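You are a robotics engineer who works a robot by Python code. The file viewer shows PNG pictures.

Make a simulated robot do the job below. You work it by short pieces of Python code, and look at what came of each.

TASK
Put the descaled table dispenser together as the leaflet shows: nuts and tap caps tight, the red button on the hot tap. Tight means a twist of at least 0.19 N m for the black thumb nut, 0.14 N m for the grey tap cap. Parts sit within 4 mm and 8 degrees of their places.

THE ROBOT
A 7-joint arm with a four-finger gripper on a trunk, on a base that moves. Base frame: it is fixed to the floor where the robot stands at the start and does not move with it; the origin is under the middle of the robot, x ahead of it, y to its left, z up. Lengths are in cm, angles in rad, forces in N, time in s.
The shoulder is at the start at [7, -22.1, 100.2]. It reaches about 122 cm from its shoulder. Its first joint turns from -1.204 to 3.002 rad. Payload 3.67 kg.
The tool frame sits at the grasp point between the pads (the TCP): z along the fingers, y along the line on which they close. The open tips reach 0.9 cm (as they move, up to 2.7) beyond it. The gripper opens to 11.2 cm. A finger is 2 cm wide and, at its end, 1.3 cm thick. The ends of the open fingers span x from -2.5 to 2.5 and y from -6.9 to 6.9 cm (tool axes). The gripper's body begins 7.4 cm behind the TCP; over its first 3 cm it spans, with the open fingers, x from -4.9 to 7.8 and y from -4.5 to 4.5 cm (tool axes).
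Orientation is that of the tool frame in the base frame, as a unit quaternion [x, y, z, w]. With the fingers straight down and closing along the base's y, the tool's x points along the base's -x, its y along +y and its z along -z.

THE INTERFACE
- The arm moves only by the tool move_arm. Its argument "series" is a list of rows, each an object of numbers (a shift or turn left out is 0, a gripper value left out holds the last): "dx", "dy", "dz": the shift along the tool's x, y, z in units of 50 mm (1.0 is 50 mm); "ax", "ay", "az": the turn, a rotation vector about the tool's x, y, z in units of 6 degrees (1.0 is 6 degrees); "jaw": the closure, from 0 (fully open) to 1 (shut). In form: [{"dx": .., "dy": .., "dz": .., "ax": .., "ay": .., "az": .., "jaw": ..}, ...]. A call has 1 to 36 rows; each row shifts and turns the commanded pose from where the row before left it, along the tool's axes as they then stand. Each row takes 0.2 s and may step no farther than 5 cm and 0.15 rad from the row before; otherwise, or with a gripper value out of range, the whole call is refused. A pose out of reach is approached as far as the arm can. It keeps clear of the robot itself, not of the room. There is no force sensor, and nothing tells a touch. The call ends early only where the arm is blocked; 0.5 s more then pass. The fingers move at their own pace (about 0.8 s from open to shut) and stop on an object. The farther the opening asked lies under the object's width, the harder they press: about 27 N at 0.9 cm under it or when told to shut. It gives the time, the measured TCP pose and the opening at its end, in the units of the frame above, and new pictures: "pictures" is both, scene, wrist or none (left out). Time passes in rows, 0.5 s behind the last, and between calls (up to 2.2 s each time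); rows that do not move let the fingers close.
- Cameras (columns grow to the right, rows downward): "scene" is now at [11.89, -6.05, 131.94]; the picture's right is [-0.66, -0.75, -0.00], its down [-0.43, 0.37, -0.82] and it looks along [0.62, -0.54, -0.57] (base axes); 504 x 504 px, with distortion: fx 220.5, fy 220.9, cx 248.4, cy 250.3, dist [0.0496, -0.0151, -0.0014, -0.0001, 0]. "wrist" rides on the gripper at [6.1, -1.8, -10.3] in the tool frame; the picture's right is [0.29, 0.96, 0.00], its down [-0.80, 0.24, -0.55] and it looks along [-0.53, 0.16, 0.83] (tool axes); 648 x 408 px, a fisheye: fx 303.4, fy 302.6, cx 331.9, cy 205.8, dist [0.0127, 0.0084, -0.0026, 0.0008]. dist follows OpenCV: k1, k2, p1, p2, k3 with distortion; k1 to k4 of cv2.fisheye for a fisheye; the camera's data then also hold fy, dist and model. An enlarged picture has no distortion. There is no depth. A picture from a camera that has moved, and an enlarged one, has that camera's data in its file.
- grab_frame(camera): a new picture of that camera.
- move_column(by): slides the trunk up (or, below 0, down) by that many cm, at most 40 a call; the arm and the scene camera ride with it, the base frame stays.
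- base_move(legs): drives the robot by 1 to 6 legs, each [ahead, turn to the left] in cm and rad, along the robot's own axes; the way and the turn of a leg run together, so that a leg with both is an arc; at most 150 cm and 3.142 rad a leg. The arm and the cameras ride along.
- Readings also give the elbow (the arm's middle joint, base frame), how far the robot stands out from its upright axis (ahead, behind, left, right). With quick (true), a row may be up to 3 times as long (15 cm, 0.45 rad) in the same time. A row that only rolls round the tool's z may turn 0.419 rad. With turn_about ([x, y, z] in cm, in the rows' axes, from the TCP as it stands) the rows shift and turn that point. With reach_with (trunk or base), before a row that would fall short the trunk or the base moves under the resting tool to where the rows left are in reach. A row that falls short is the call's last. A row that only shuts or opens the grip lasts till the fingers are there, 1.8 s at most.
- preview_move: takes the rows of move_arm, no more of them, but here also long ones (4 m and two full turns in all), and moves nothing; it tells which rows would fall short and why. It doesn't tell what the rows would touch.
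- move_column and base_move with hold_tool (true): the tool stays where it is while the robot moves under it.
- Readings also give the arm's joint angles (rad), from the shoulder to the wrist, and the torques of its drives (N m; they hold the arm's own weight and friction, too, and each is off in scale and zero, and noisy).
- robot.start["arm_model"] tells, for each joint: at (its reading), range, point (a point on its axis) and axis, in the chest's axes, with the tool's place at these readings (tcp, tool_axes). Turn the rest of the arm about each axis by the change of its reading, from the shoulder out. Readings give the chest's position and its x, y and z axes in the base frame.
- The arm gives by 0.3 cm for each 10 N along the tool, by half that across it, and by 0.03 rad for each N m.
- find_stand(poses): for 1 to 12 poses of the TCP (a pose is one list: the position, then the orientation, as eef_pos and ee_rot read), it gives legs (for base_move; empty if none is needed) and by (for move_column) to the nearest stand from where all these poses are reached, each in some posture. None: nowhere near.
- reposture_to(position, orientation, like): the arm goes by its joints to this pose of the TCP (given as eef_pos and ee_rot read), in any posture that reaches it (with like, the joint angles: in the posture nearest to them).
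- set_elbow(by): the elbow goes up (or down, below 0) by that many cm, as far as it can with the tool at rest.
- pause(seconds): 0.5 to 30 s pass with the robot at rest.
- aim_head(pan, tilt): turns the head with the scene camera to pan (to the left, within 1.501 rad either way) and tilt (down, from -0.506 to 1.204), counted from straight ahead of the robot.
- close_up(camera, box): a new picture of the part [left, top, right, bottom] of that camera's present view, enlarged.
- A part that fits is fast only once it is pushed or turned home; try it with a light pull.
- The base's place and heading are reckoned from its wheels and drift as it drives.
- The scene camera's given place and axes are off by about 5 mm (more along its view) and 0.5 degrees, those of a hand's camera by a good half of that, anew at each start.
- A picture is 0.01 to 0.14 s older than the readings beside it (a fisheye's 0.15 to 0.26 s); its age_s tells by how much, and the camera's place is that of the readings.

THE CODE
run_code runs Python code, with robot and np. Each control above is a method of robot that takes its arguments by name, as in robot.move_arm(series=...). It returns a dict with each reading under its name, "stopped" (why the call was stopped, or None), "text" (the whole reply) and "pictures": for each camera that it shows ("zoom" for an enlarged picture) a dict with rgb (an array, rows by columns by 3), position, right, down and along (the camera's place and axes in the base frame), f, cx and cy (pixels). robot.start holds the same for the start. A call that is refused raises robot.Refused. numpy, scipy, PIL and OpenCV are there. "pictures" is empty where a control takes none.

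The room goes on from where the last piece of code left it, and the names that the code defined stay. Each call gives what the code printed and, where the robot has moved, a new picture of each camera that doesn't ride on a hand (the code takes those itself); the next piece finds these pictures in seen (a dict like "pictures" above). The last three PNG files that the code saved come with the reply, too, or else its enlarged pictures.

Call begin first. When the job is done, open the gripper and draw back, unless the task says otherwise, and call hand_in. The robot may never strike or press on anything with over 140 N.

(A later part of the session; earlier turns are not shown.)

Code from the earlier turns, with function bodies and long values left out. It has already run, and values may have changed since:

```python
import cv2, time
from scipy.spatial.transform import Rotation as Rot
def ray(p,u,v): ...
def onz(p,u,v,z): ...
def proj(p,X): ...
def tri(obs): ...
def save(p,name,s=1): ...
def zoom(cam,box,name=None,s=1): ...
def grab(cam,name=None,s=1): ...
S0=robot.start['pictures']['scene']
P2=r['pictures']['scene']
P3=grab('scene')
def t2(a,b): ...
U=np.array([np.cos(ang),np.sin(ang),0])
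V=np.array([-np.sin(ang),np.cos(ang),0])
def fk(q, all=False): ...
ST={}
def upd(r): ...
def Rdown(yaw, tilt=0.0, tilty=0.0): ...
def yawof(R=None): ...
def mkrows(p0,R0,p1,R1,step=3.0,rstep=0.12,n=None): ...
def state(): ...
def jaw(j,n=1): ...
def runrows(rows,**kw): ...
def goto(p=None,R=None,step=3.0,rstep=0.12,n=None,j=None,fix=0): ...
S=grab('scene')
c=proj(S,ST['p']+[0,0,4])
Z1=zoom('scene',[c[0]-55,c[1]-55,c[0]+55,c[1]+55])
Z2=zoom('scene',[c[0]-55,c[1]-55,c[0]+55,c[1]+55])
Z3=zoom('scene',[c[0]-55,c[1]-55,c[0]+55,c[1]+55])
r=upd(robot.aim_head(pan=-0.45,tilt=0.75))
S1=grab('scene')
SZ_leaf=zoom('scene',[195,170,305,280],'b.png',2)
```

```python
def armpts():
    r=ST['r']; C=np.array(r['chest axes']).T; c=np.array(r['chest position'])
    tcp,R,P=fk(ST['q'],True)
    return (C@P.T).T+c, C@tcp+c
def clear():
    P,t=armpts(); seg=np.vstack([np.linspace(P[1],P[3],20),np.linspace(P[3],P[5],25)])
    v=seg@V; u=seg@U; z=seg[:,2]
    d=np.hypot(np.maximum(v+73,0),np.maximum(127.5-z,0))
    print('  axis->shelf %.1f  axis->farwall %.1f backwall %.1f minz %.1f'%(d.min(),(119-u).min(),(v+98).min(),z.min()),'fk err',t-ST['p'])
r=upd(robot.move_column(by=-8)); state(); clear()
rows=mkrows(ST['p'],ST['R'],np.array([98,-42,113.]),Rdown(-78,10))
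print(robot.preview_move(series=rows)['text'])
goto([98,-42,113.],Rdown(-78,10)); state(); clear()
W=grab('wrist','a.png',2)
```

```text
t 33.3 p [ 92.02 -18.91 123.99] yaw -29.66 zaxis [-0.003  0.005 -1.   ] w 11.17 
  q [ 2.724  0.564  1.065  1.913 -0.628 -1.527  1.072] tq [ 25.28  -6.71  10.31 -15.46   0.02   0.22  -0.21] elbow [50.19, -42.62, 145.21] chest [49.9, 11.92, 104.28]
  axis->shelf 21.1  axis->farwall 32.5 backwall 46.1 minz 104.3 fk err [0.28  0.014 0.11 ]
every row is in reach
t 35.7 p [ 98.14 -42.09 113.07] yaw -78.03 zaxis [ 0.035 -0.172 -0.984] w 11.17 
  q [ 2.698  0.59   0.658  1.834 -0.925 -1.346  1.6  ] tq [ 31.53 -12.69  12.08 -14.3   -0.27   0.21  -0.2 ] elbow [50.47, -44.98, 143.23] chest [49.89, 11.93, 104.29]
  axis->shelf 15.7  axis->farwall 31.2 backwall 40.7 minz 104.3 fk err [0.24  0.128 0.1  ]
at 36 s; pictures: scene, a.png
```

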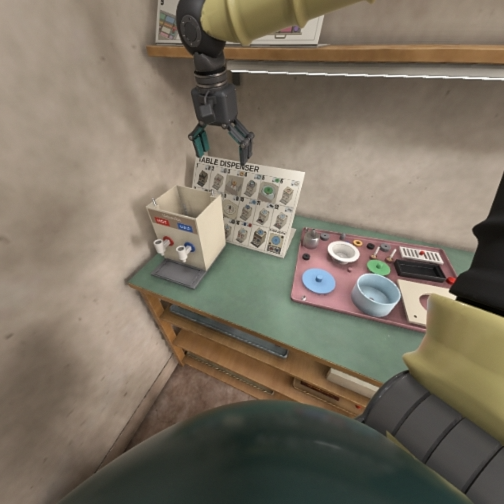

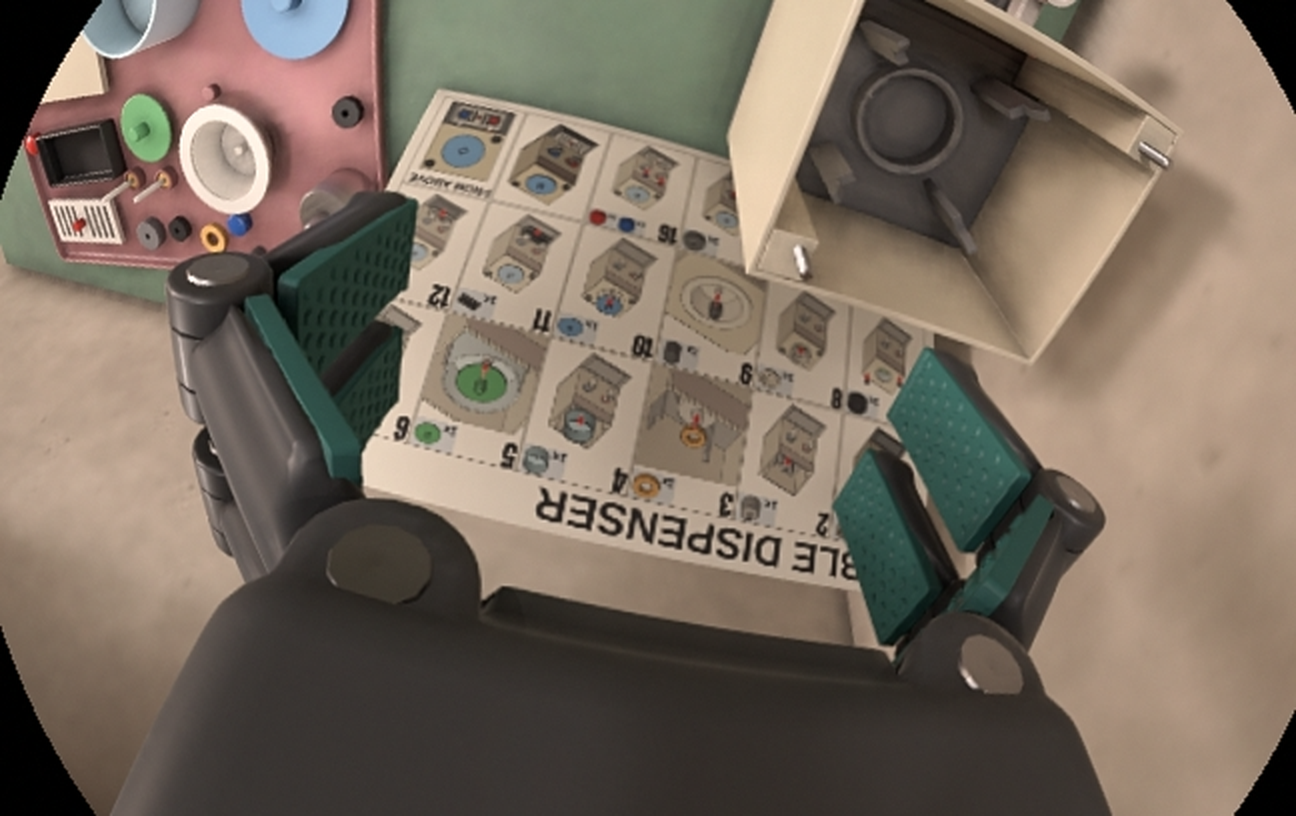

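```python
def uv(u,v,z): return u*U+v*V+np.array([0,0,z])
VIEWS=[]
def snap(name=None,s=2):
    robot.pause(seconds=0.5) if False else None
    r=robot.grab_frame(camera='wrist'); p=r['pictures']['wrist']
    p['tp']=ST['p'].copy(); p['tR']=ST['R'].copy()
    VIEWS.append(p)
    if name: save(p,name,s)
    return p
W['tp']=ST['p'].copy(); W['tR']=ST['R'].copy(); VIEWS.append(W)
print(robot.grab_frame(camera='wrist').keys())
print(ST['R'].T@(W['position']-ST['p']), ST['R'].T@W['right'],ST['R'].T@W['down'],ST['R'].T@W['along'])
Sx=seen['scene']
print('shelfL',tri([(P2,287/2,287/2),(P3,(1305-1008)/2,342/2),(S1,154,86),(Sx,147,46)]))
goto(uv(90,-60,110),Rdown(12,0,0)); state(); clear(); snap()
print(Rdown(12,0,20)[:,2]@V,Rdown(12,0,-20)[:,2]@V)
```

```text
dict_keys(['stopped', 'text', 'taken', 'pictures'])
[  6.236  -1.639 -10.322] [ 0.287  0.958 -0.001] [-0.797  0.238 -0.555] [-0.531  0.16   0.832]
shelfL (array([128.454, -49.265, 132.5  ]), array([0.227, 0.055, 0.375, 0.466]))
t 39.0 p [100.36 -40.38 109.88] yaw 12.06 zaxis [-0.     0.002 -1.   ] w 11.17 
  q [ 2.436  0.719  0.953  1.782 -0.962 -1.484  0.108] tq [ 35.86 -13.24  15.3  -11.87   0.19   0.24  -0.22] elbow [53.76, -53.07, 134.13] chest [49.7, 11.87, 104.18]
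  axis->shelf 10.5  axis->farwall 29.1 backwall 35.5 minz 104.2 fk err [-0.102  0.111 -0.084]
-0.3420180596219129 0.3420180596219129
at 39 s; pictures: scene
```

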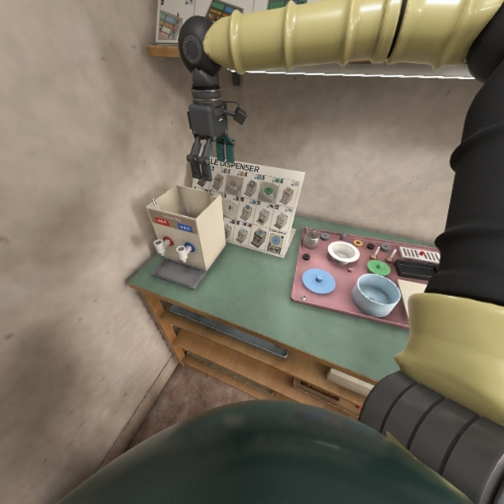

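```python
r=upd(robot.set_elbow(by=10)); state(); clear()
goto(uv(90,-66,107),Rdown(12,0,20)); state(); clear(); W=snap('a.png')
```

```text
t 40.4 p [100.37 -40.42 109.88] yaw 11.93 zaxis [ 0.002  0.004 -1.   ] w 11.17 
  q [ 2.663  0.529  0.583  1.78  -0.71  -1.271 -0.084] tq [ 33.66 -11.23  12.28 -14.12   0.03   0.12  -0.21] elbow [53.59, -43.71, 143.77] chest [49.71, 11.88, 104.18]
  axis->shelf 12.9  axis->farwall 29.1 backwall 37.9 minz 104.2 fk err [-0.08   0.1    0.001]
t 41.5 p [101.58 -46.08 106.93] yaw 11.76 zaxis [ 0.07  -0.331 -0.941] w 11.17 
  q [ 2.705  0.417  0.443  1.85  -0.997 -1.091  0.031] tq [ 33.53  -9.17   9.41 -14.9   -0.45   0.22  -0.23] elbow [55.61, -39.69, 146.23] chest [49.72, 11.93, 104.18]
  axis->shelf 14.7  axis->farwall 29.0 backwall 39.7 minz 104.2 fk err [-0.02   0.087  0.034]
at 41 s; pictures: scene, a.png
```

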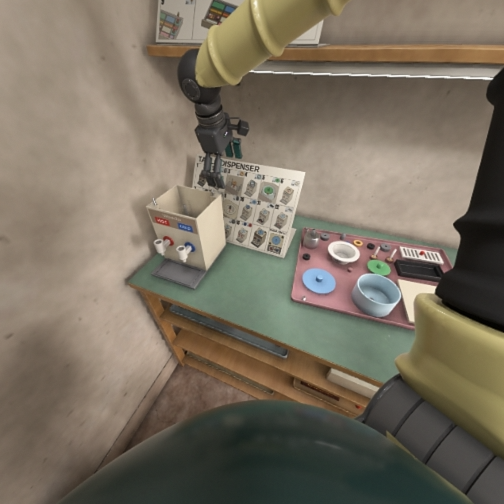

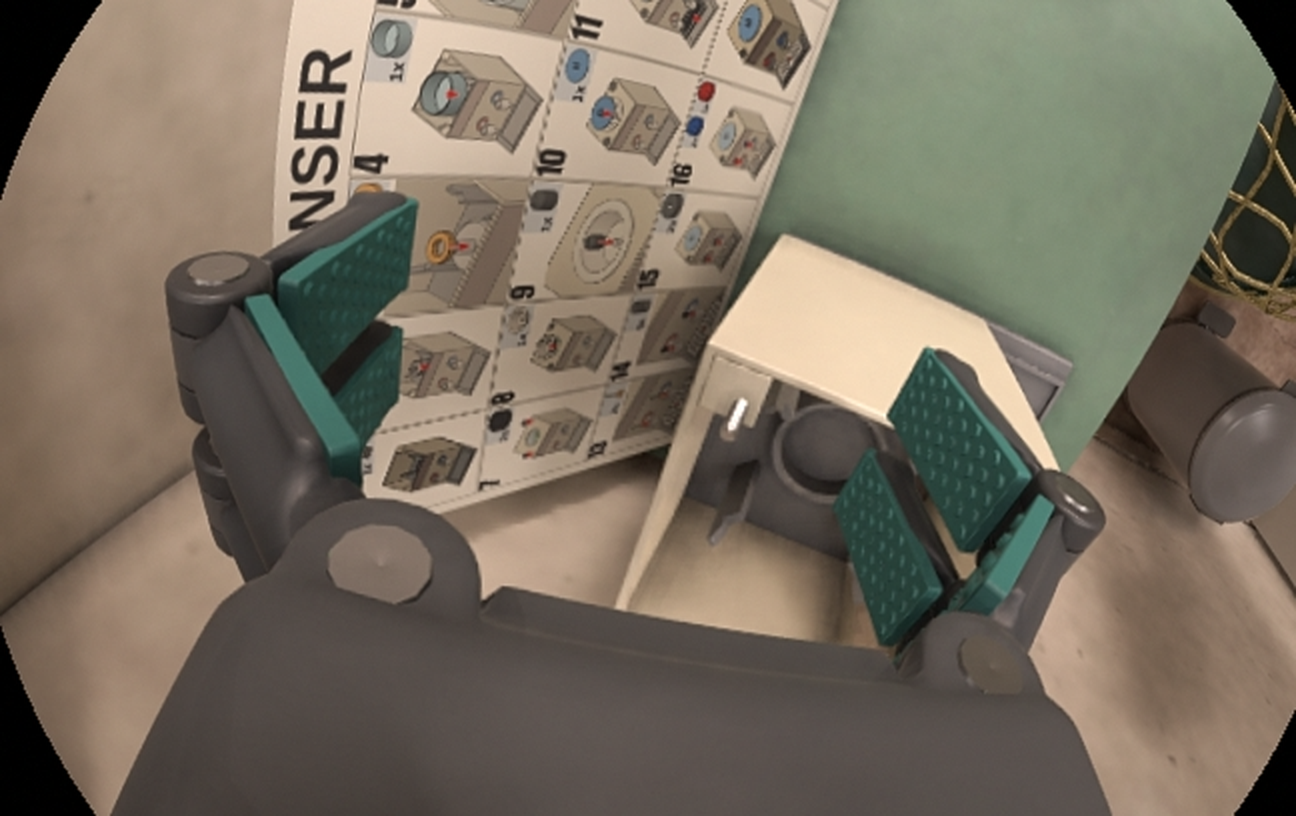

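```python
goto(uv(97,-68.5,107),Rdown(12,0,20)); state(); clear(); W=snap('a.png')
Wa=VIEWS[0]
TR,_=tri([(SZ_leaf,972/2,226/2),(P2,476/2,435/2)]); print(TR,_)
BR,_=tri([(SZ_leaf,795/2,938/2),(Wa,440/2,90/2)]); print(BR,_)
TL,_=tri([(SZ_leaf,43/2,45/2),(S0,180.5,164.3)]); print(TL,_)
Z=zoom('wrist',[240,60,390,210],'b.png',1.5); print({a:b for a,b in Z.items() if a!='rgb'},Z['rgb'].shape)
```

```text
t 43.0 p [108.69 -47.24 107.15] yaw 12.24 zaxis [ 0.074 -0.339 -0.938] w 11.17 
  q [ 2.59   0.351  0.489  1.674 -0.974 -1.115 -0.017] tq [ 38.8   -5.69   9.57 -15.48  -0.47   0.23  -0.26] elbow [61.84, -39.05, 144.45] chest [49.72, 11.92, 104.19]
  axis->shelf 12.3  axis->farwall 22.3 backwall 37.3 minz 104.2 fk err [ 0.04   0.142 -0.024]
[ 84.479 -67.678 103.251] [0.39 0.39]
[ 81.781 -53.195  75.591] [0.335 0.335]
[126.603 -59.163 102.643] [0.063 0.063]
{'position': array([102.55, -46.73, 117.33]), 'right': array([-0.471,  0.816, -0.333]), 'down': array([0.69 , 0.577, 0.438]), 'along': array([ 0.55 , -0.023, -0.835]), 'f': 1172.5, 'cx': 399.3, 'cy': 631.1, 'age_s': 0.224} (648, 648, 3)
at 43 s; pictures: scene, a.png, b.png
```

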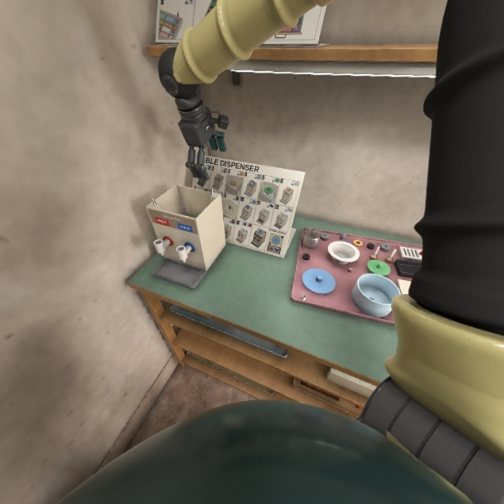

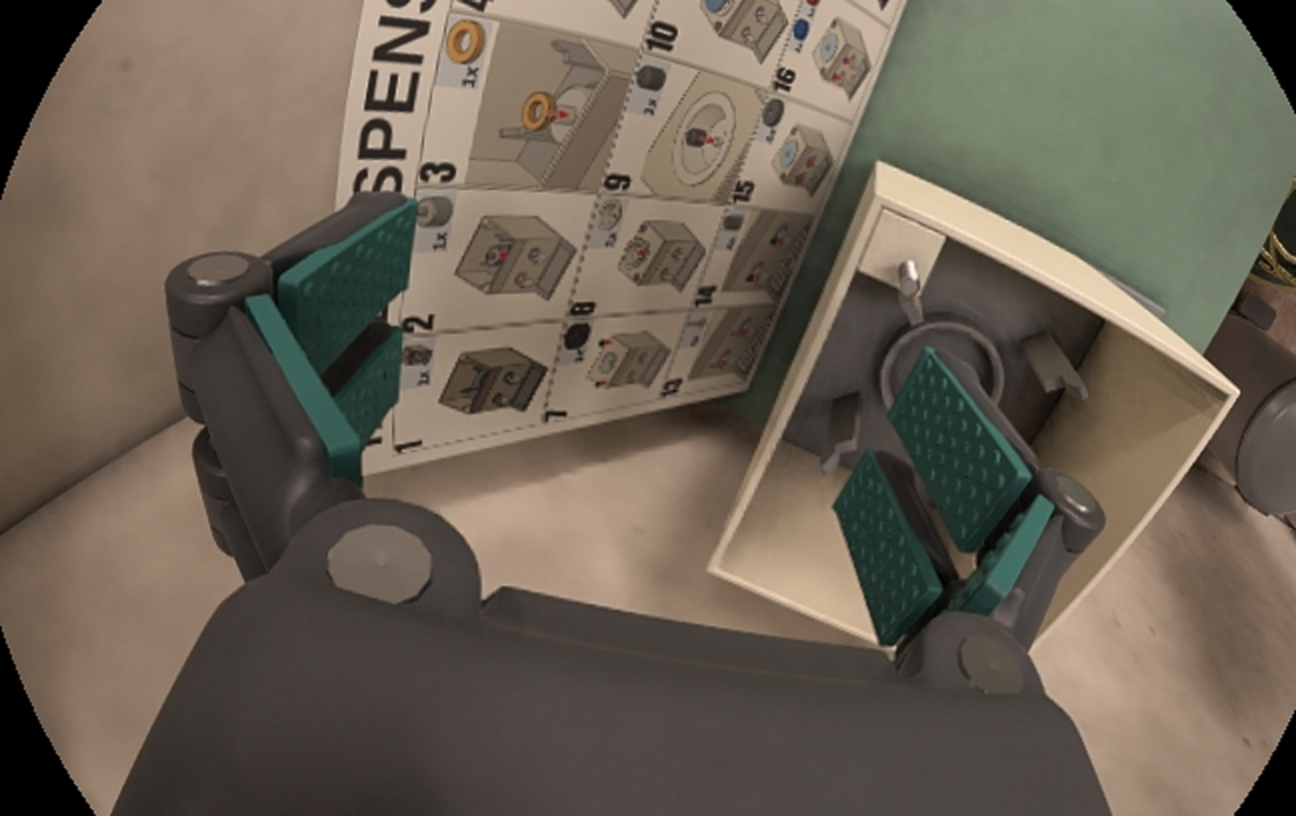

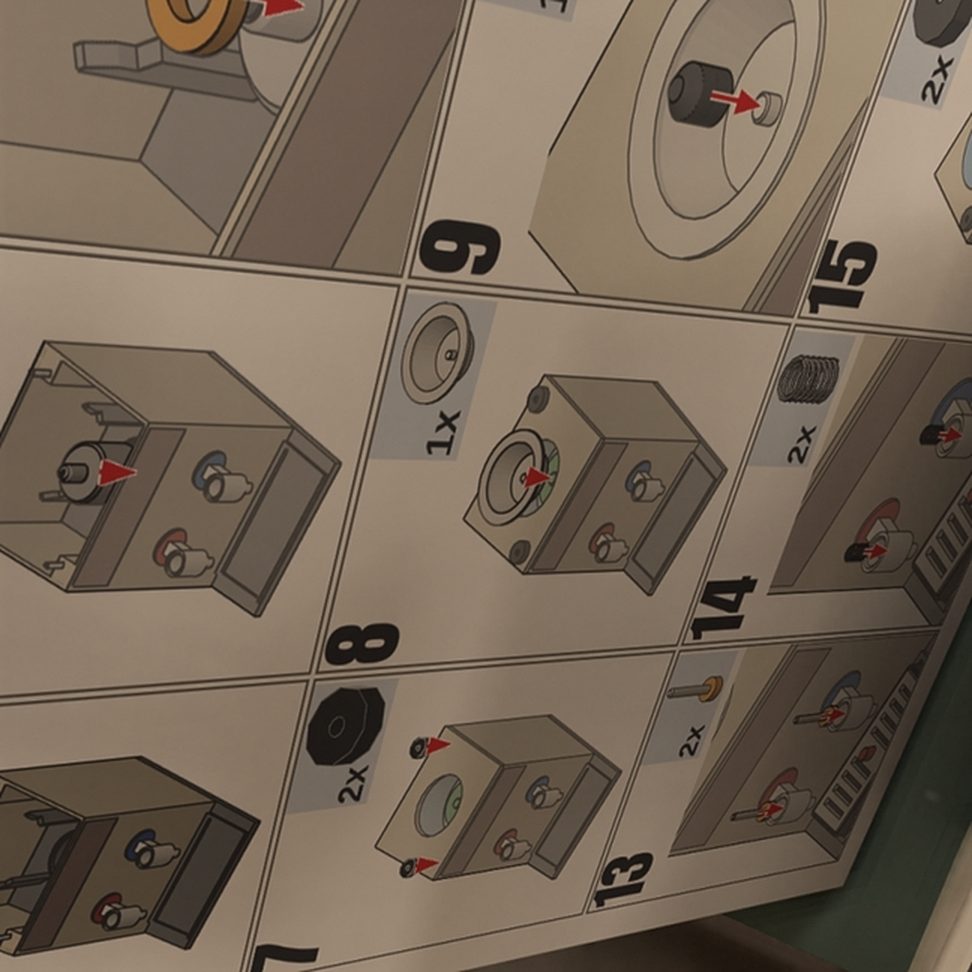

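```python
def shelfd():
    P,t=armpts(); out=[]
    for seg in (np.linspace(P[1],P[3],20),np.linspace(P[3],P[5],25)):
        v=seg@V; z=seg[:,2]
        out.append(np.hypot(np.maximum(v+73.5,0),np.maximum(127.5-z,0)).min())
    e=P[3]; de=np.hypot(max(e@V+73.5,0),max(127.5-e[2],0))
    return min(out),de
def go(p=None,R=None,step=3.0,rstep=0.12,chunk=6,j=None,verbose=False):
    # chunked move with a watch on the shelf
    p1=ST['p'].copy() if p is None else np.array(p,float); R1=ST['R'] if R is None else R
    rows=mkrows(ST['p'],ST['R'],p1,R1,step,rstep)
    if j is not None:
        for x in rows: x['jaw']=float(j)
    for i in range(0,len(rows),chunk):
        r=upd(robot.move_arm(series=rows[i:i+chunk]))
        if r.get('stopped'): raise RuntimeError(r['stopped'])
        d,de=shelfd()
        if verbose: print('   shelf',round(d,1),round(de,1),r['elbow'],ST['q'])
        if de<19 and ST['r']['elbow'][2]>118:
            upd(robot.set_elbow(by=8)); print('   elbow raised',shelfd())
        if shelfd()[0]<9: raise RuntimeError('near shelf %s'%(shelfd(),))
CAMOFF=np.array([6.1,-1.8,-10.3])
def lookpose(target,R,dist):
    d=np.array([-0.32,0.097,0.94]); d/=np.linalg.norm(d)
    return target-dist*(R@d)-R@CAMOFF
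def Rtilt(az,tilt,yaw):
    # fingers lean by tilt toward base azimuth az; yaw as in Rdown
    a=np.radians(az); ax=np.array([np.sin(a),-np.cos(a),0])
    return Rot.from_rotvec(ax*np.radians(tilt)).as_matrix()@Rdown(yaw)
print(Rtilt(-78,30,-78)[:,2]@V)
go(uv(82,-56,110),Rdown(12,0,20))
LK=uv(80,-75,88)
CAL=[]
plan=[(-78,30,12,32),(-78,45,60,32),(-100,55,100,32),(-78,60,50,30),(-55,50,10,30),(-50,30,-40,30),(-78,10,-78,30),(-78,40,-78,30),(-110,35,-100,30),(-95,40,-135,32),(-55,25,-110,30),(-105,25,-40,34)]
for az,t,y,d in plan:
    R=Rtilt(az,t,y); p=lookpose(LK,R,d); w=p-22*R[:,2]
    print(az,t,y,'tcp uv',round(p@U,1),round(p@V,1),round(p[2],1),'wrist',round(w@U,1),round(w@V,1),round(w[2],1))
```

```text
-0.49999695382889514
-78 30 12 tcp uv 75.8 -66.2 105.8 wrist 75.8 -55.2 124.9
-78 45 60 tcp uv 78.1 -63.8 104.8 wrist 78.1 -48.2 120.4
-100 55 100 tcp uv 87.8 -62.7 102.2 wrist 94.5 -46.0 114.8
-78 60 50 tcp uv 77.9 -61.0 99.6 wrist 77.8 -41.9 110.6
-55 50 10 tcp uv 71.1 -63.5 99.2 wrist 64.5 -48.0 113.3
-50 30 -40 tcp uv 72.9 -65.4 101.9 wrist 67.7 -55.7 121.0
-78 10 -78 tcp uv 78.9 -68.4 105.1 wrist 78.8 -64.6 126.7
-78 40 -78 tcp uv 78.8 -60.8 99.5 wrist 78.8 -46.6 116.4
-110 35 -100 tcp uv 85.4 -63.1 100.8 wrist 92.0 -52.3 118.9
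-95 40 -135 tcp uv 86.2 -60.3 100.6 wrist 90.3 -46.8 117.5
-55 25 -110 tcp uv 78.0 -64.7 103.0 wrist 74.4 -56.1 123.0
-105 25 -40 tcp uv 80.0 -64.0 107.4 wrist 84.2 -55.7 127.4
at 45 s; pictures: scene
```

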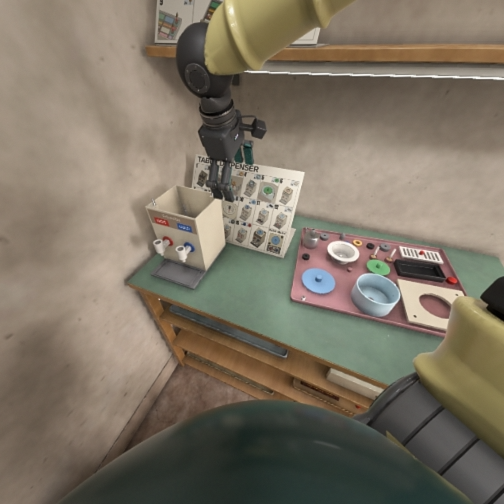

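```python
def handpts(w=11.2):
    pts=[]
    h=w/2+1.4
    for x in(-2.5,0,2.5):
        for s in(-1,1):
            for z,y in((2.7 if w<9 else 1.0,h),(2.7 if w<9 else 1.0,w/2),(-2.5,h+0.6),(-5,max(4.5,h))): pts.append((x,s*y,z))
    for x in(-4.9,0,3.5):
        for y in(-4.5,0,4.5):
            for z in(-7.4,-11,-14): pts.append((x,y,z))
    for y in(-4.5,0.5):
        for z in(-9,-13.5): pts.append((8.6,y,z))
    for a in np.arange(0,6.28,0.785):
        for z in(-17,-22,-26): pts.append((5*np.cos(a),5*np.sin(a),z))
    return np.array(pts)
def boxd(P,lo,hi):
    return np.linalg.norm(np.maximum(np.maximum(np.array(lo)-P,P-np.array(hi)),0),axis=1).min()
def handclear(p,R,w=11.2):
    P=(R@handpts(w).T).T+p; Q=np.c_[P@U,P@V,P[:,2]]
    lf=min(boxd(Q,(67,-200,0),(114,-68.5-(z-76)*0.545,z)) for z in np.arange(76,104.5,1))
    return dict(disp=boxd(Q,(91,-69,0),(109,-44,99.5)),leaf=lf,shelf=boxd(Q,(-50,-100,127),(120,-73.5,170)),wall=min((119-Q[:,0]).min(),(Q[:,1]+98).min()),tray=boxd(Q,(5,-98,0),(70,-50,85)))
def pathclear(p0,R0,p1,R1,w=11.2):
    rv=Rot.from_matrix(R0.T@R1).as_rotvec(); out={}
    for t in np.linspace(0,1,12):
        c=handclear(p0+(p1-p0)*t,R0@Rot.from_rotvec(rv*t).as_matrix(),w)
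        for k in c: out[k]=round(min(out.get(k,1e9),c[k]),1)
    return out
LK=uv(77,-75,88)
plan=[(-78,30,12,32),(-78,45,60,32),(-95,55,100,33),(-78,60,50,30),(-55,50,10,30),(-50,30,-40,30),(-78,15,-78,29),(-78,40,-78,30),(-105,35,-100,32),(-88,40,-135,33),(-55,25,-110,30),(-105,25,-40,33)]
p0,R0=ST['p'],ST['R']; poses=[]
for az,t,y,d in plan:
    R=Rtilt(az,t,y); p=lookpose(LK,R,d); print(az,t,y,pathclear(p0,R0,p,R)); p0,R0=p,R; poses.append((p,R))
```

```text
-78 30 12 {'disp': np.float64(9.3), 'leaf': np.float64(11.8), 'shelf': np.float64(12.1), 'wall': np.float64(25.2), 'tray': np.float64(16.5)}
-78 45 60 {'disp': np.float64(11.2), 'leaf': np.float64(11.8), 'shelf': np.float64(12.1), 'wall': np.float64(25.2), 'tray': np.float64(14.6)}
-95 55 100 {'disp': np.float64(1.0), 'leaf': np.float64(15.2), 'shelf': np.float64(13.1), 'wall': np.float64(24.3), 'tray': np.float64(14.6)}
-78 60 50 {'disp': np.float64(1.0), 'leaf': np.float64(16.2), 'shelf': np.float64(18.1), 'wall': np.float64(24.3), 'tray': np.float64(8.4)}
-55 50 10 {'disp': np.float64(10.3), 'leaf': np.float64(12.1), 'shelf': np.float64(20.9), 'wall': np.float64(28.6), 'tray': np.float64(7.9)}
-50 30 -40 {'disp': np.float64(14.1), 'leaf': np.float64(10.1), 'shelf': np.float64(13.1), 'wall': np.float64(26.3), 'tray': np.float64(7.9)}
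-78 15 -78 {'disp': np.float64(8.4), 'leaf': np.float64(10.1), 'shelf': np.float64(6.9), 'wall': np.float64(26.3), 'tray': np.float64(14.7)}
-78 40 -78 {'disp': np.float64(7.6), 'leaf': np.float64(11.6), 'shelf': np.float64(6.9), 'wall': np.float64(27.7), 'tray': np.float64(12.1)}
-105 35 -100 {'disp': np.float64(2.0), 'leaf': np.float64(14.5), 'shelf': np.float64(17.8), 'wall': np.float64(25.5), 'tray': np.float64(12.1)}
-88 40 -135 {'disp': np.float64(1.9), 'leaf': np.float64(14.5), 'shelf': np.float64(17.8), 'wall': np.float64(25.5), 'tray': np.float64(14.6)}
-55 25 -110 {'disp': np.float64(4.4), 'leaf': np.float64(12.4), 'shelf': np.float64(11.9), 'wall': np.float64(27.7), 'tray': np.float64(13.7)}
-105 25 -40 {'disp': np.float64(8.3), 'leaf': np.float64(12.4), 'shelf': np.float64(9.6), 'wall': np.float64(27.4), 'tray': np.float64(14.1)}
at 45 s; pictures: none, as the robot has not moved
```

```python
for i in (2,8,9): poses[i]=(poses[i][0]-4*U+[0,0,1.5],poses[i][1])
def zoomat(cam,P,X,half,name=None,s=1):
    c=proj(P,X); H,Wd=P['rgb'].shape[:2]
    x0=int(np.clip(c[0]-half,0,Wd-2*half)); y0=int(np.clip(c[1]-half,0,H-2*half))
    return zoom(cam,[x0,y0,x0+2*half,y0+2*half],name,s)
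for p,R in poses:
    pc=pathclear(ST['p'],ST['R'],p,R)
    if min(pc.values())<4: print('skip',pc); continue
    pv=robot.preview_move(series=mkrows(ST['p'],ST['R'],p,R))['text']
    if 'every row' not in pv: print('skip',pv); continue
    go(p,R); upd(robot.pause(seconds=0.6))
    W=snap(); Z=zoomat('wrist',W,LK,110)
    CAL.append((W,Z)); print(ST['q'],np.round(shelfd(),1),ST['r']['elbow'],np.linalg.norm(W['position']-Z['position']))
ims=[cv2.resize(z['rgb'],(324,324)) for w,z in CAL]
while len(ims)%4: ims.append(ims[0]*0)
save(np.vstack([np.hstack(ims[i:i+4]) for i in range(0,len(ims),4)]),'a.png')
```

```text
elbow raised (np.float64(18.45603834061006), np.float64(18.69954117353351))
[ 2.913  0.798  0.415  2.215 -1.433 -1.295  0.227] [18.4 18.7] [37.34, -48.27, 139.87] 0.0
   elbow raised (np.float64(20.225438753466875), np.float64(20.225438753466875))
   elbow raised (np.float64(25.651347765250414), np.float64(26.206722490206047))
[ 2.922  0.52   0.326  2.327 -1.632 -1.141 -0.304] [25.7 26.3] [44.52, -39.18, 147.96] 0.0
[ 2.779  0.257  0.401  2.215 -1.492 -1.312 -1.002] [29.7 30.9] [57.22, -31.18, 150.44] 0.0
[ 2.782  0.384  0.34   2.47  -1.929 -1.292  0.279] [26.5 26.5] [53.89, -36.68, 148.54] 0.0
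skip would fall short: row 4, 5, 6, 7, 8 (row 4: joint 4 at its end (1 is at the shoulder); short by 0.5 cm and 0.052 rad; the last pose is in reach with the trunk moved by -10.0 cm; with reach_with the robot looks for a place from which the rows are in reach)
   elbow raised (np.float64(17.805371191436144), np.float64(17.805371191436144))
   elbow raised (np.float64(14.207764887698481), np.float64(14.207764887698481))
[ 2.965  1.108  0.405  2.344 -1.621 -1.251  1.185] [14.2 14.2] [28.98, -54.44, 127.78] 0.0
   elbow raised (np.float64(11.990794394643613), np.float64(16.852763302707345))
[ 2.813  0.773  0.419  2.059 -1.18  -1.222  1.614] [12.1 16.9] [41.36, -48.96, 139.11] 0.0
[ 2.833  0.518  0.363  2.365 -1.628 -1.115  2.192] [23.8 23.8] [47.86, -40.82, 146.79] 0.0
[ 2.78   0.429  0.429  2.143 -1.225 -1.299  2.218] [24.1 25.2] [52.21, -38.36, 148.08] 0.0
[ 2.902  0.234  0.291  2.272 -1.318 -0.983  3.012] [29.2 35.2] [52.99, -27.97, 152.77] 0.0
[ 2.96   0.733  0.284  2.234 -1.344 -0.981  2.346] [17.9 21.1] [37.56, -45.7, 142.04] 0.0
[ 2.786  0.63   0.483  2.054 -1.185 -1.384  1.025] [17.3 19.8] [46.48, -45.27, 143.15] 0.0
at 84 s; pictures: scene, a.png
```

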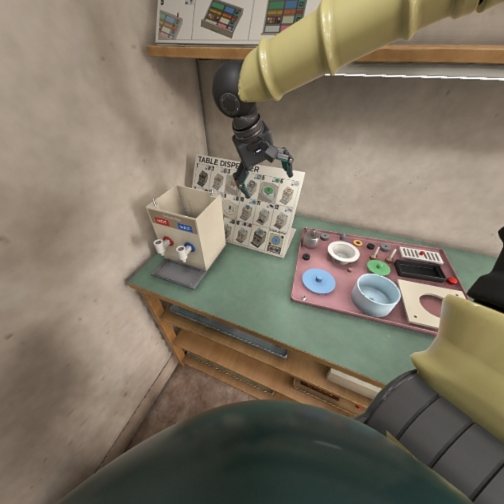

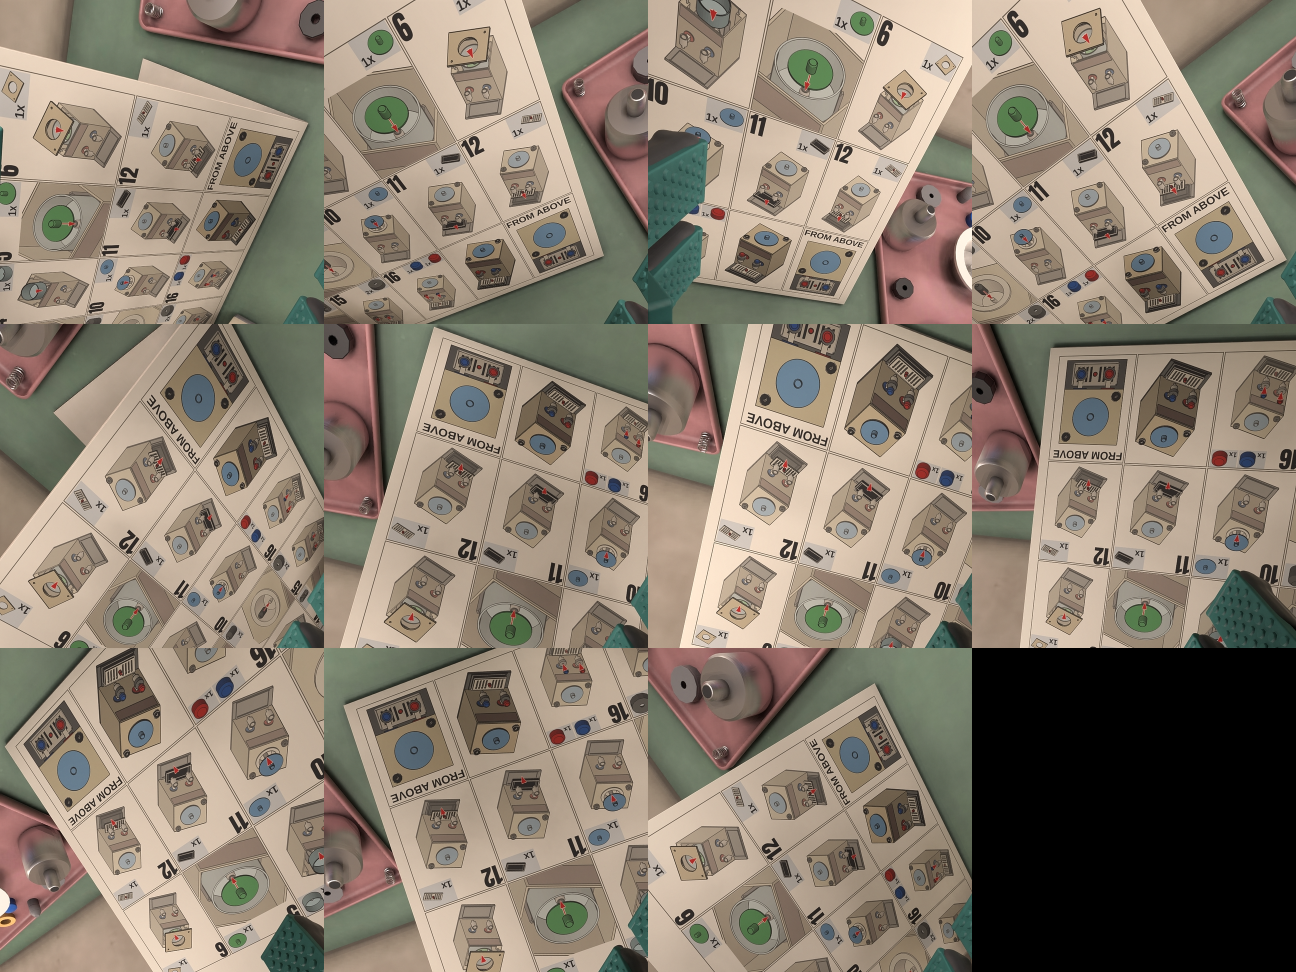

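```python
from scipy.optimize import least_squares
def projN(p,X):
    X=np.asarray(X,float)-p['position']
    x,y,z=X@p['right'],X@p['down'],X@p['along']
    if p.get('model')=='fisheye':
        r=np.hypot(x,y)+1e-12; th=np.arctan2(r,z); k=p['dist']
        td=th*(1+k[0]*th**2+k[1]*th**4+k[2]*th**6+k[3]*th**8)
        return np.stack([p['cx']+p['f']*td*x/r,p['cy']+p['fy']*td*y/r],-1)
    x=x/z;y=y/z
    if p.get('model')=='radial':
        k=p['dist'];r2=x*x+y*y;s=1+k[0]*r2+k[1]*r2**2+k[4]*r2**3
        x,y=x*s+2*k[2]*x*y+k[3]*(r2+2*x*x),y*s+k[2]*(r2+2*y*y)+2*k[3]*x*y
    return np.stack([p['cx']+p['f']*x,p['cy']+p.get('fy',p['f'])*y],-1)
def rectify(p,O,ex,ey,w,h,res):
    xs=np.arange(int(w/res))*res; ys=np.arange(int(h/res))*res
    G=O+xs[None,:,None]*ex+ys[:,None,None]*ey
    m=projN(p,G).astype(np.float32)
    return cv2.remap(p['rgb'],m[...,0],m[...,1],cv2.INTER_CUBIC)
ex=-U; ey=(BR-TR)-((BR-TR)@U)*U; ey/=np.linalg.norm(ey); O=TR+24*U+3*ey; res=0.025
RI=[cv2.cvtColor(rectify(z,O,ex,ey,25,29,res),cv2.COLOR_RGB2GRAY) for w,z in CAL]
sift=cv2.SIFT_create(); KD=[sift.detectAndCompute(cv2.normalize(i,None,0,255,cv2.NORM_MINMAX),None) for i in RI]
ref=6; bf=cv2.BFMatcher(); Hs=[]
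for i in range(len(RI)):
    m=[a for a,b in bf.knnMatch(KD[ref][1],KD[i][1],k=2) if a.distance<0.75*b.distance]
    A=np.float32([KD[ref][0][a.queryIdx].pt for a in m]);B=np.float32([KD[i][0][a.trainIdx].pt for a in m])
    k=np.linalg.norm(A-B,axis=1)<80
    H,inl=cv2.findHomography(A[k],B[k],cv2.RANSAC,1.5); Hs.append(H); print(i,k.sum(),inl.sum(),np.median(B[k]-A[k],axis=0)*res)
ref=5
Hs=[H@np.linalg.inv(Hs[5]) for H in Hs]
cs=cv2.goodFeaturesToTrack(RI[ref],250,0.02,25)[:,0].astype(int)
obs=[]
for i in range(len(RI)):
    Wp=cv2.warpPerspective(RI[i],Hs[i],RI[i].shape[::-1],flags=cv2.WARP_INVERSE_MAP|cv2.INTER_CUBIC)
    for j,(x,y) in enumerate(cs):
        if min(x,y)<30 or x>RI[0].shape[1]-30 or y>RI[0].shape[0]-30: continue
        T=RI[ref][y-18:y+19,x-18:x+19]; Sg=Wp[y-23:y+24,x-23:x+24]
        if T.min()<3 or Sg.min()<3: continue
        M=cv2.matchTemplate(Sg,T,cv2.TM_CCOEFF_NORMED); _,mx,_,(a,b)=cv2.minMaxLoc(M)
        if mx<0.9 or a in(0,10) or b in(0,10): continue
        dx=0.5*(M[b,a-1]-M[b,a+1])/(M[b,a-1]-2*M[b,a]+M[b,a+1]); dy=0.5*(M[b-1,a]-M[b+1,a])/(M[b-1,a]-2*M[b,a]+M[b+1,a])
        q=Hs[i]@np.array([x+a-5+dx,y+b-5+dy,1]); q=q[:2]/q[2]
        obs.append((i,j,*projN(CAL[i][1],O+q[0]*res*ex+q[1]*res*ey)))
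obs=np.array(obs); cnt=np.bincount(obs[:,1].astype(int)); obs=obs[cnt[obs[:,1].astype(int)]>=5]; print(len(obs),np.bincount(obs[:,0].astype(int)))
for w,z in CAL: print(w['tR'].T@(w['position']-w['tp']),w['tR'].T@w['along'],w['tR'].T@w['right'])
```

```text
0 835 709 [-0.609  0.457]
1 813 720 [-0.452  0.617]
2 861 771 [-0.202  0.613]
3 896 816 [-0.666  0.08 ]
4 951 870 [-0.471 -0.072]
5 1076 901 [-0.07   0.261]
6 5467 5467 [0. 0.]
7 1098 968 [ 0.354 -0.043]
8 1073 947 [0.314 0.101]
9 1020 920 [0.038 0.317]
10 943 832 [-0.185  0.026]
2169 [198 202 171 195 205 210 183 206 193 201 205]
[  6.261  -1.714 -10.284] [-0.529  0.161  0.833] [0.291 0.957 0.   ]
[  6.124  -1.732 -10.127] [-0.532  0.161  0.831] [ 0.287  0.958 -0.002]
[  5.99   -1.926 -10.288] [-0.533  0.16   0.831] [0.288 0.958 0.   ]
[  6.055  -1.859 -10.349] [-0.53   0.161  0.832] [ 0.288  0.958 -0.002]
[  6.175  -1.896 -10.219] [-0.534  0.159  0.83 ] [0.288 0.958 0.002]
[  6.195  -1.787 -10.145] [-0.532  0.159  0.832] [0.286 0.958 0.   ]
[  6.298  -1.772 -10.265] [-0.529  0.162  0.833] [ 0.29   0.957 -0.001]
[  6.165  -1.864 -10.282] [-0.531  0.161  0.832] [ 0.29   0.957 -0.   ]
[  6.13   -1.74  -10.372] [-0.53   0.158  0.833] [0.288 0.958 0.001]
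[  6.143  -1.974 -10.223] [-0.532  0.162  0.831] [ 0.287  0.958 -0.003]
[  5.999  -1.692 -10.367] [-0.529  0.159  0.833] [0.29  0.957 0.001]
at 84 s; pictures: none, as the robot has not moved
```

```python
from scipy.sparse import lil_matrix
def camR(p):
    M=np.array([p['right'],p['down'],p['along']]).T; u,s,vt=np.linalg.svd(M); return u@vt
ids=np.unique(obs[:,1].astype(int)); idx={j:k for k,j in enumerate(ids)}
X0=np.array([O+cs[j][0]*res*ex+cs[j][1]*res*ey for j in ids]); oi=obs[:,0].astype(int); oj=np.array([idx[j] for j in obs[:,1].astype(int)])
NV=len(CAL)
RC_T=Rot.from_matrix([w['tR'].T@camR(w) for w,z in CAL]).mean().as_matrix(); PC_T=np.mean([w['tR'].T@(w['position']-w['tp']) for w,z in CAL],0); print(RC_T.T,PC_T)
def runBA(base,sp,sr,free=True):
    def f(x):
        dR=Rot.from_rotvec(x[:3]).as_matrix(); dt=x[3:6]; pv=x[6:6+6*NV].reshape(NV,6); X=x[6+6*NV:].reshape(-1,3)
        out=np.zeros((len(obs),2))
        for i in range(NV):
            Rc,pc=base[i]; z=CAL[i][1]
            R=Rc@dR@Rot.from_rotvec(pv[i,:3]*sr).as_matrix(); p=pc+Rc@dt+pv[i,3:]*sp
            k=oi==i; Y=(X[oj[k]]-p)@R
            out[k]=np.c_[z['cx']+z['f']*Y[:,0]/Y[:,2],z['cy']+z['f']*Y[:,1]/Y[:,2]]-obs[k,2:]
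        return np.r_[out.ravel()/0.3,pv.ravel(),x[:3]/0.006,x[3:6]/0.35]
    x0=np.r_[np.zeros(6+6*NV),X0.ravel()]
    Sp=lil_matrix((2*len(obs)+6*NV+6,len(x0)),dtype=int)
    for n in range(len(obs)):
        for c in list(range(6))+list(range(6+6*oi[n],12+6*oi[n]))+list(range(6+6*NV+3*oj[n],9+6*NV+3*oj[n])): Sp[2*n,c]=1;Sp[2*n+1,c]=1
    for n in range(6*NV): Sp[2*len(obs)+n,6+n]=1
    for n in range(6): Sp[2*len(obs)+6*NV+n,n]=1
    from scipy.optimize._numdiff import approx_derivative,group_columns
    g=group_columns(Sp); x=x0
    for it in range(8):
        r=f(x); J=approx_derivative(f,x,sparsity=(Sp,g)).toarray()
        w=np.ones(len(r)); 
        if it>2: w[:2*len(obs)]=1/np.sqrt(1+(r[:2*len(obs)]/2)**2)
        A=(J*w[:,None]); Hh=A.T@A; x=x-np.linalg.solve(Hh,A.T@(r*w))
    r=f(x); pv=x[6:6+6*NV].reshape(NV,6); sd=np.sqrt(np.diag(np.linalg.inv(Hh))[:6])
    print('rms px',np.sqrt(np.mean(r[:2*len(obs)]**2))*0.3,'rot deg',np.degrees(x[:3]),'dt',x[3:6],'sd',np.degrees(sd[:3]),sd[3:],'\n view rot sd',pv[:,:3].std(0)*sr*1000,'mrad; pos sd',pv[:,3:].std(0)*sp)
    return x
baseC=[(camR(w),w['position']) for w,z in CAL]; baseT=[(w['tR']@RC_T,w['tp']+w['tR']@PC_T) for w,z in CAL]
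xC=runBA(baseC,0.06,0.0015); xT=runBA(baseT,0.06,0.0015)
```

```text
[[ 0.288  0.957 -0.   ]
 [-0.797  0.24  -0.555]
 [-0.531  0.16   0.832]] [  6.14   -1.814 -10.265]
rms px 0.07874292443976393 rot deg [ 0.074  0.199 -0.272] dt [ 0.193  0.035 -0.276] sd [0.03  0.048 0.085] [0.022 0.057 0.202] 
 view rot sd [1.136 1.091 1.024] mrad; pos sd [0.044 0.037 0.072]
rms px 0.0786817301597192 rot deg [ 0.067  0.283 -0.429] dt [ 0.161  0.045 -0.083] sd [0.03  0.048 0.086] [0.022 0.056 0.202] 
 view rot sd [1.324 0.903 1.152] mrad; pos sd [0.061 0.065 0.061]
at 84 s; pictures: none, as the robot has not moved
```

```python
x6=(xC[:6]+xT[:6])/2
DR=Rot.from_rotvec(x6[:3]).as_matrix(); DT=x6[3:6].copy()
def toolcam(p):
    q=dict(p); R=RC_T@DR; q['position']=PC_T+RC_T@DT; q['right'],q['down'],q['along']=R.T; return q
go(uv(80,-55,108),Rdown(-78)); upd(robot.pause(seconds=0.5))
ZL=zoom('wrist',[120,85,230,195]); ZR=zoom('wrist',[405,165,555,315])
def mark(p,pts,s=1,col=(255,0,0),img=None):
    im=cv2.resize(p['rgb'],None,fx=s,fy=s,interpolation=cv2.INTER_CUBIC) if img is None else img
    for X in pts:
        c=(projN(p,X)+0.5)*s-0.5
        if np.all(np.abs(c)<1e4): cv2.circle(im,(int(round(c[0]*16)),int(round(c[1]*16))),24,col,-1,cv2.LINE_AA,4)
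    return im
pts=[(x,y,z) for x in(-2.3,-0.3,0.3,2.3) for y in(-5.6,5.6) for z in(0.9,-2.9)]
save(mark(toolcam(ZL),pts,1.5),'a.png'); save(mark(toolcam(ZR),pts,1.5),'b.png')
```

```text
at 87 s; pictures: scene, a.png, b.png
```

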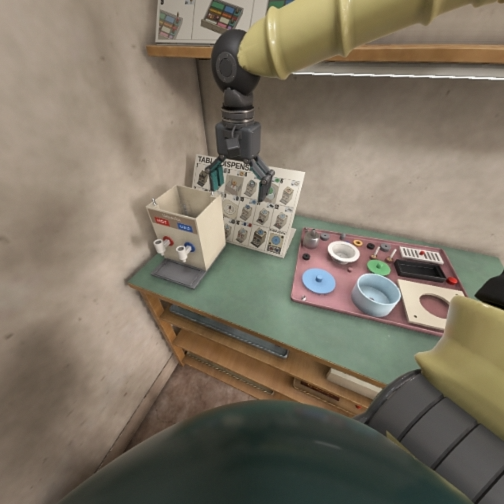

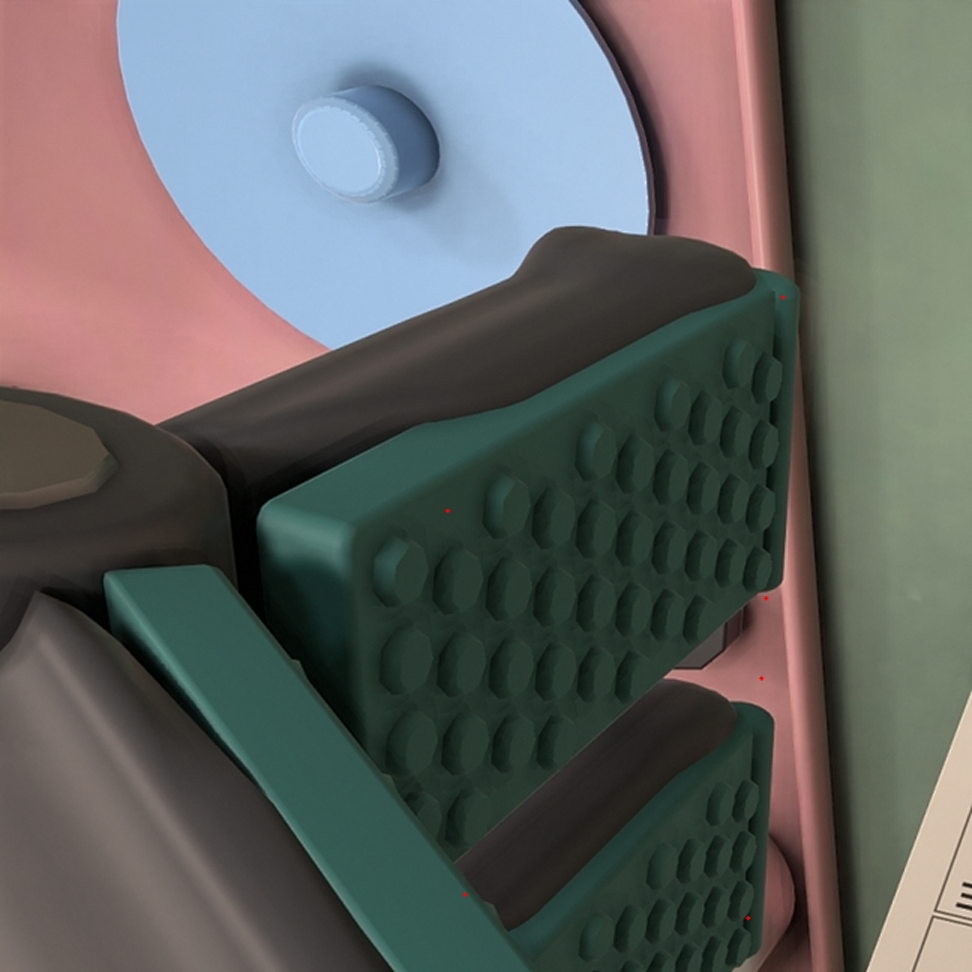

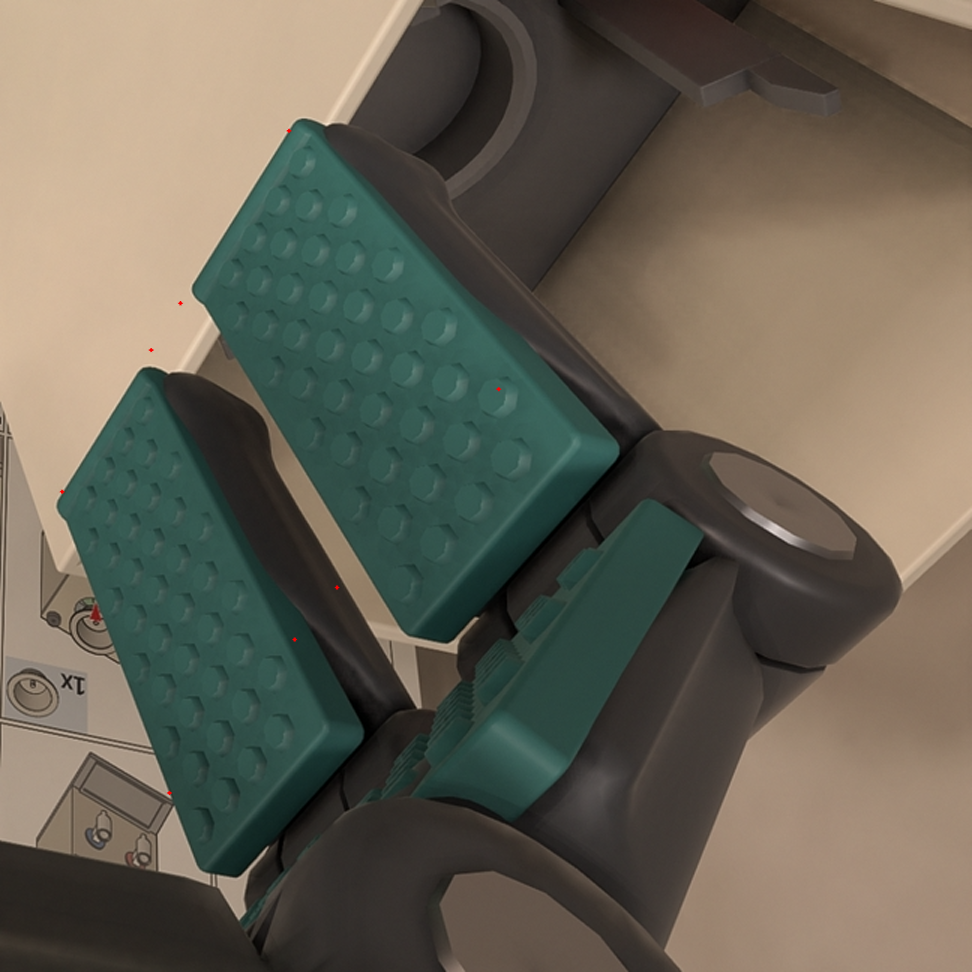

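```python
def un(u,v,s): return ((u+0.5)/s-0.5,(v+0.5)/s-0.5)
ob=[(ZR,(298,116),1,'o',1,'t'),(ZR,(189,294),1,'i',1,'t'),(ZR,(144,365),-1,'i',1,'t'),(ZR,(55,507),-1,'o',1,'t'),
(ZR,(580,443),1,'o',1,'b'),(ZR,(408,636),1,'i',1,'b'),(ZR,(326,727),-1,'i',1,'b'),(ZR,(199,870),-1,'o',1,'b'),
(ZL,(800,285),1,'o',-1,'t'),(ZL,(783,588),1,'i',-1,'t'),(ZL,(775,712),-1,'i',-1,'t'),(ZL,(357,527),1,'o',-1,'b')]
def f(x):
    r=[]
    for Z,px,sx,io,sy,tb in ob:
        c=toolcam(Z); c['position']=c['position']+x[:3]
        X=[sx*(x[3] if io=='o' else x[4]),sy*x[7],x[5] if tb=='t' else x[6]]
        r+=list((projN(c,X)-un(*px,1.5))/2)
    return np.r_[r,(x[5]-0.9)/0.03,(x[7]-5.61)/0.03]
s=least_squares(f,[0,0,0,2.4,0.45,0.9,-3.6,5.6]); print(s.x,s.fun,RC_T.T@s.x[:3],DT)
```

```text
[ 0.015 -0.07  -0.011  2.468  0.484  0.9   -3.598  5.61 ] [ 2.281  0.557  2.155 -1.108  1.32   0.274  1.846 -0.966 -0.739 -0.908 -3.139  2.777 -0.607  0.685 -2.226  3.067 -1.681 -3.637 -2.001 -3.843 -1.887
 -2.199  3.907  3.588  0.     0.   ] [-0.063 -0.023 -0.028] [ 0.177  0.04  -0.179]
at 87 s; pictures: none, as the robot has not moved
```

```python
# per-view PnP against the BA points, then a joint hand-eye fit with finger corners
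XP=xC[6+6*NV:].reshape(-1,3); XP0=XP.mean(0)
pvC=xC[6:6+6*NV].reshape(NV,6)
CP=[(baseC[i][0]@Rot.from_rotvec(xC[:3]).as_matrix()@Rot.from_rotvec(pvC[i,:3]*0.0015).as_matrix(), baseC[i][1]+baseC[i][0]@xC[3:6]+pvC[i,3:]*0.06) for i in range(NV)]
def g(x):
    dR=Rot.from_rotvec(x[:3]).as_matrix(); dt=x[3:6]; Rw=Rot.from_rotvec(x[6:9]).as_matrix(); tw=x[9:12]; sc=1+x[12]; y=x[13:]
    r=[]
    for i in range(NV):
        Rt=Rw@CP[i][0]; pt=XP0+tw+sc*Rw@(CP[i][1]-XP0)
        for base in(baseC,baseT):
            R=base[i][0]@dR; p=base[i][1]+base[i][0]@dt
            r+=list(Rot.from_matrix(R.T@Rt).as_rotvec()/0.0014)+list((p-pt)/0.07)
    for Z,px,sx,io,sy,tb in ob:
        c=dict(Z); c['position']=PC_T+RC_T@dt; c['right'],c['down'],c['along']=(RC_T@dR).T
        X=[sx*(y[0] if io=='o' else y[1]),sy*y[4]+y[5],y[2] if tb=='t' else y[3]]
        r+=list((projN(c,X)-un(*px,1.5))/3)
    return np.r_[r,(y[2]-0.9)/0.03,(y[4]-5.61)/0.03,y[5]/0.02]
s=least_squares(g,np.r_[x6,np.zeros(7),2.47,0.48,0.9,-3.6,5.6,0]); sd=np.sqrt(np.diag(np.linalg.inv(s.jac.T@s.jac)))
print(np.degrees(s.x[:3]),s.x[3:6],np.degrees(sd[:3]),sd[3:6],s.x[12:]); print(s.fun[-27:], s.fun[:-27].std())
DR=Rot.from_rotvec(s.x[:3]).as_matrix(); DT=s.x[3:6].copy()
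RCAM=RC_T@DR; PCAM=PC_T+RC_T@DT; print(PCAM)
def fixcam(p,tp=None,tR=None):
    # mean of the two noisy poses, with the mount correction
    tp=ST['p'] if tp is None else tp; tR=ST['R'] if tR is None else tR
    q=dict(p); R1=camR(p); R2=tR@RC_T
    R=Rot.from_matrix([R1,R2]).mean().as_matrix(); pos=(p['position']+tp+tR@PC_T)/2
    q['position']=pos+R@DT; q['right'],q['down'],q['along']=(R@DR).T
    q['TR']=R@RC_T.T; q['TP']=pos-q['TR']@PC_T; q['w']=ST['w']
    return q
def wsnap(name=None,s=2):
    p=fixcam(robot.grab_frame(camera='wrist')['pictures']['wrist'])
    if name: save(p,name,s)
    ST['W']=p
    return p
def wzoom(X=None,half=54,name=None,s=1,box=None):
    z=zoom('wrist',box,name,s) if box is not None else zoomat('wrist',ST['W'],X,half,name,s)
    return fixcam(z)
```

```text
[ 0.08   0.221 -0.319] [ 0.158  0.035 -0.209] [0.018 0.03  0.049] [0.014 0.02  0.071] [-0.004  2.469  0.484  0.893 -3.611  5.607  0.034]
[ 1.275  0.161  1.229 -0.906  0.691  0.028  1.072 -0.767 -0.695 -0.764 -2.275  1.771 -0.572  0.401 -1.629  2.038 -1.321 -2.423 -1.476 -2.546 -1.375
 -1.451  2.124  2.455 -0.227 -0.103  1.695] 0.8920434454347247
[  6.268  -1.688 -10.459]
at 87 s; pictures: none, as the robot has not moved
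```

```python
DV=[]
DC=uv(99,-59,92)
for p,R in [(uv(100,-61,105),Rdown(-78)),(uv(99,-50,106),Rdown(-78)),(uv(93,-56,106),Rdown(-20))]:
    print(pathclear(ST['p'],ST['R'],p,R))
    go(p,R); upd(robot.pause(seconds=0.6)); W=wsnap(); DV.append((W,wzoom(DC,150))); print(ST['q'],shelfd())
for i,n in enumerate('abc'): save(DV[i][0],n+'.png',2)
```

```text
{'disp': np.float64(4.5), 'leaf': np.float64(17.8), 'shelf': np.float64(7.5), 'wall': np.float64(11.4), 'tray': np.float64(22.3)}
   elbow raised (np.float64(13.327673701588601), np.float64(33.15904892075528))
[ 2.628  0.073  0.22   1.604 -0.204 -1.056  1.108] (np.float64(12.552796439938131), np.float64(32.643742450517266))
{'disp': np.float64(4.4), 'leaf': np.float64(17.6), 'shelf': np.float64(7.4), 'wall': np.float64(11.4), 'tray': np.float64(29.7)}
[ 2.752  0.012  0.305  1.775 -0.147 -1.     1.206] (np.float64(23.545105335403363), np.float64(38.97645651672276))
{'disp': np.float64(5.5), 'leaf': np.float64(18.5), 'shelf': np.float64(12.6), 'wall': np.float64(12.5), 'tray': np.float64(26.4)}
[ 2.707  0.318  0.428  1.824 -0.511 -1.079  0.386] (np.float64(17.588381320103593), np.float64(26.787881203938348))
at 97 s; pictures: scene, a.png, b.png, c.png
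```

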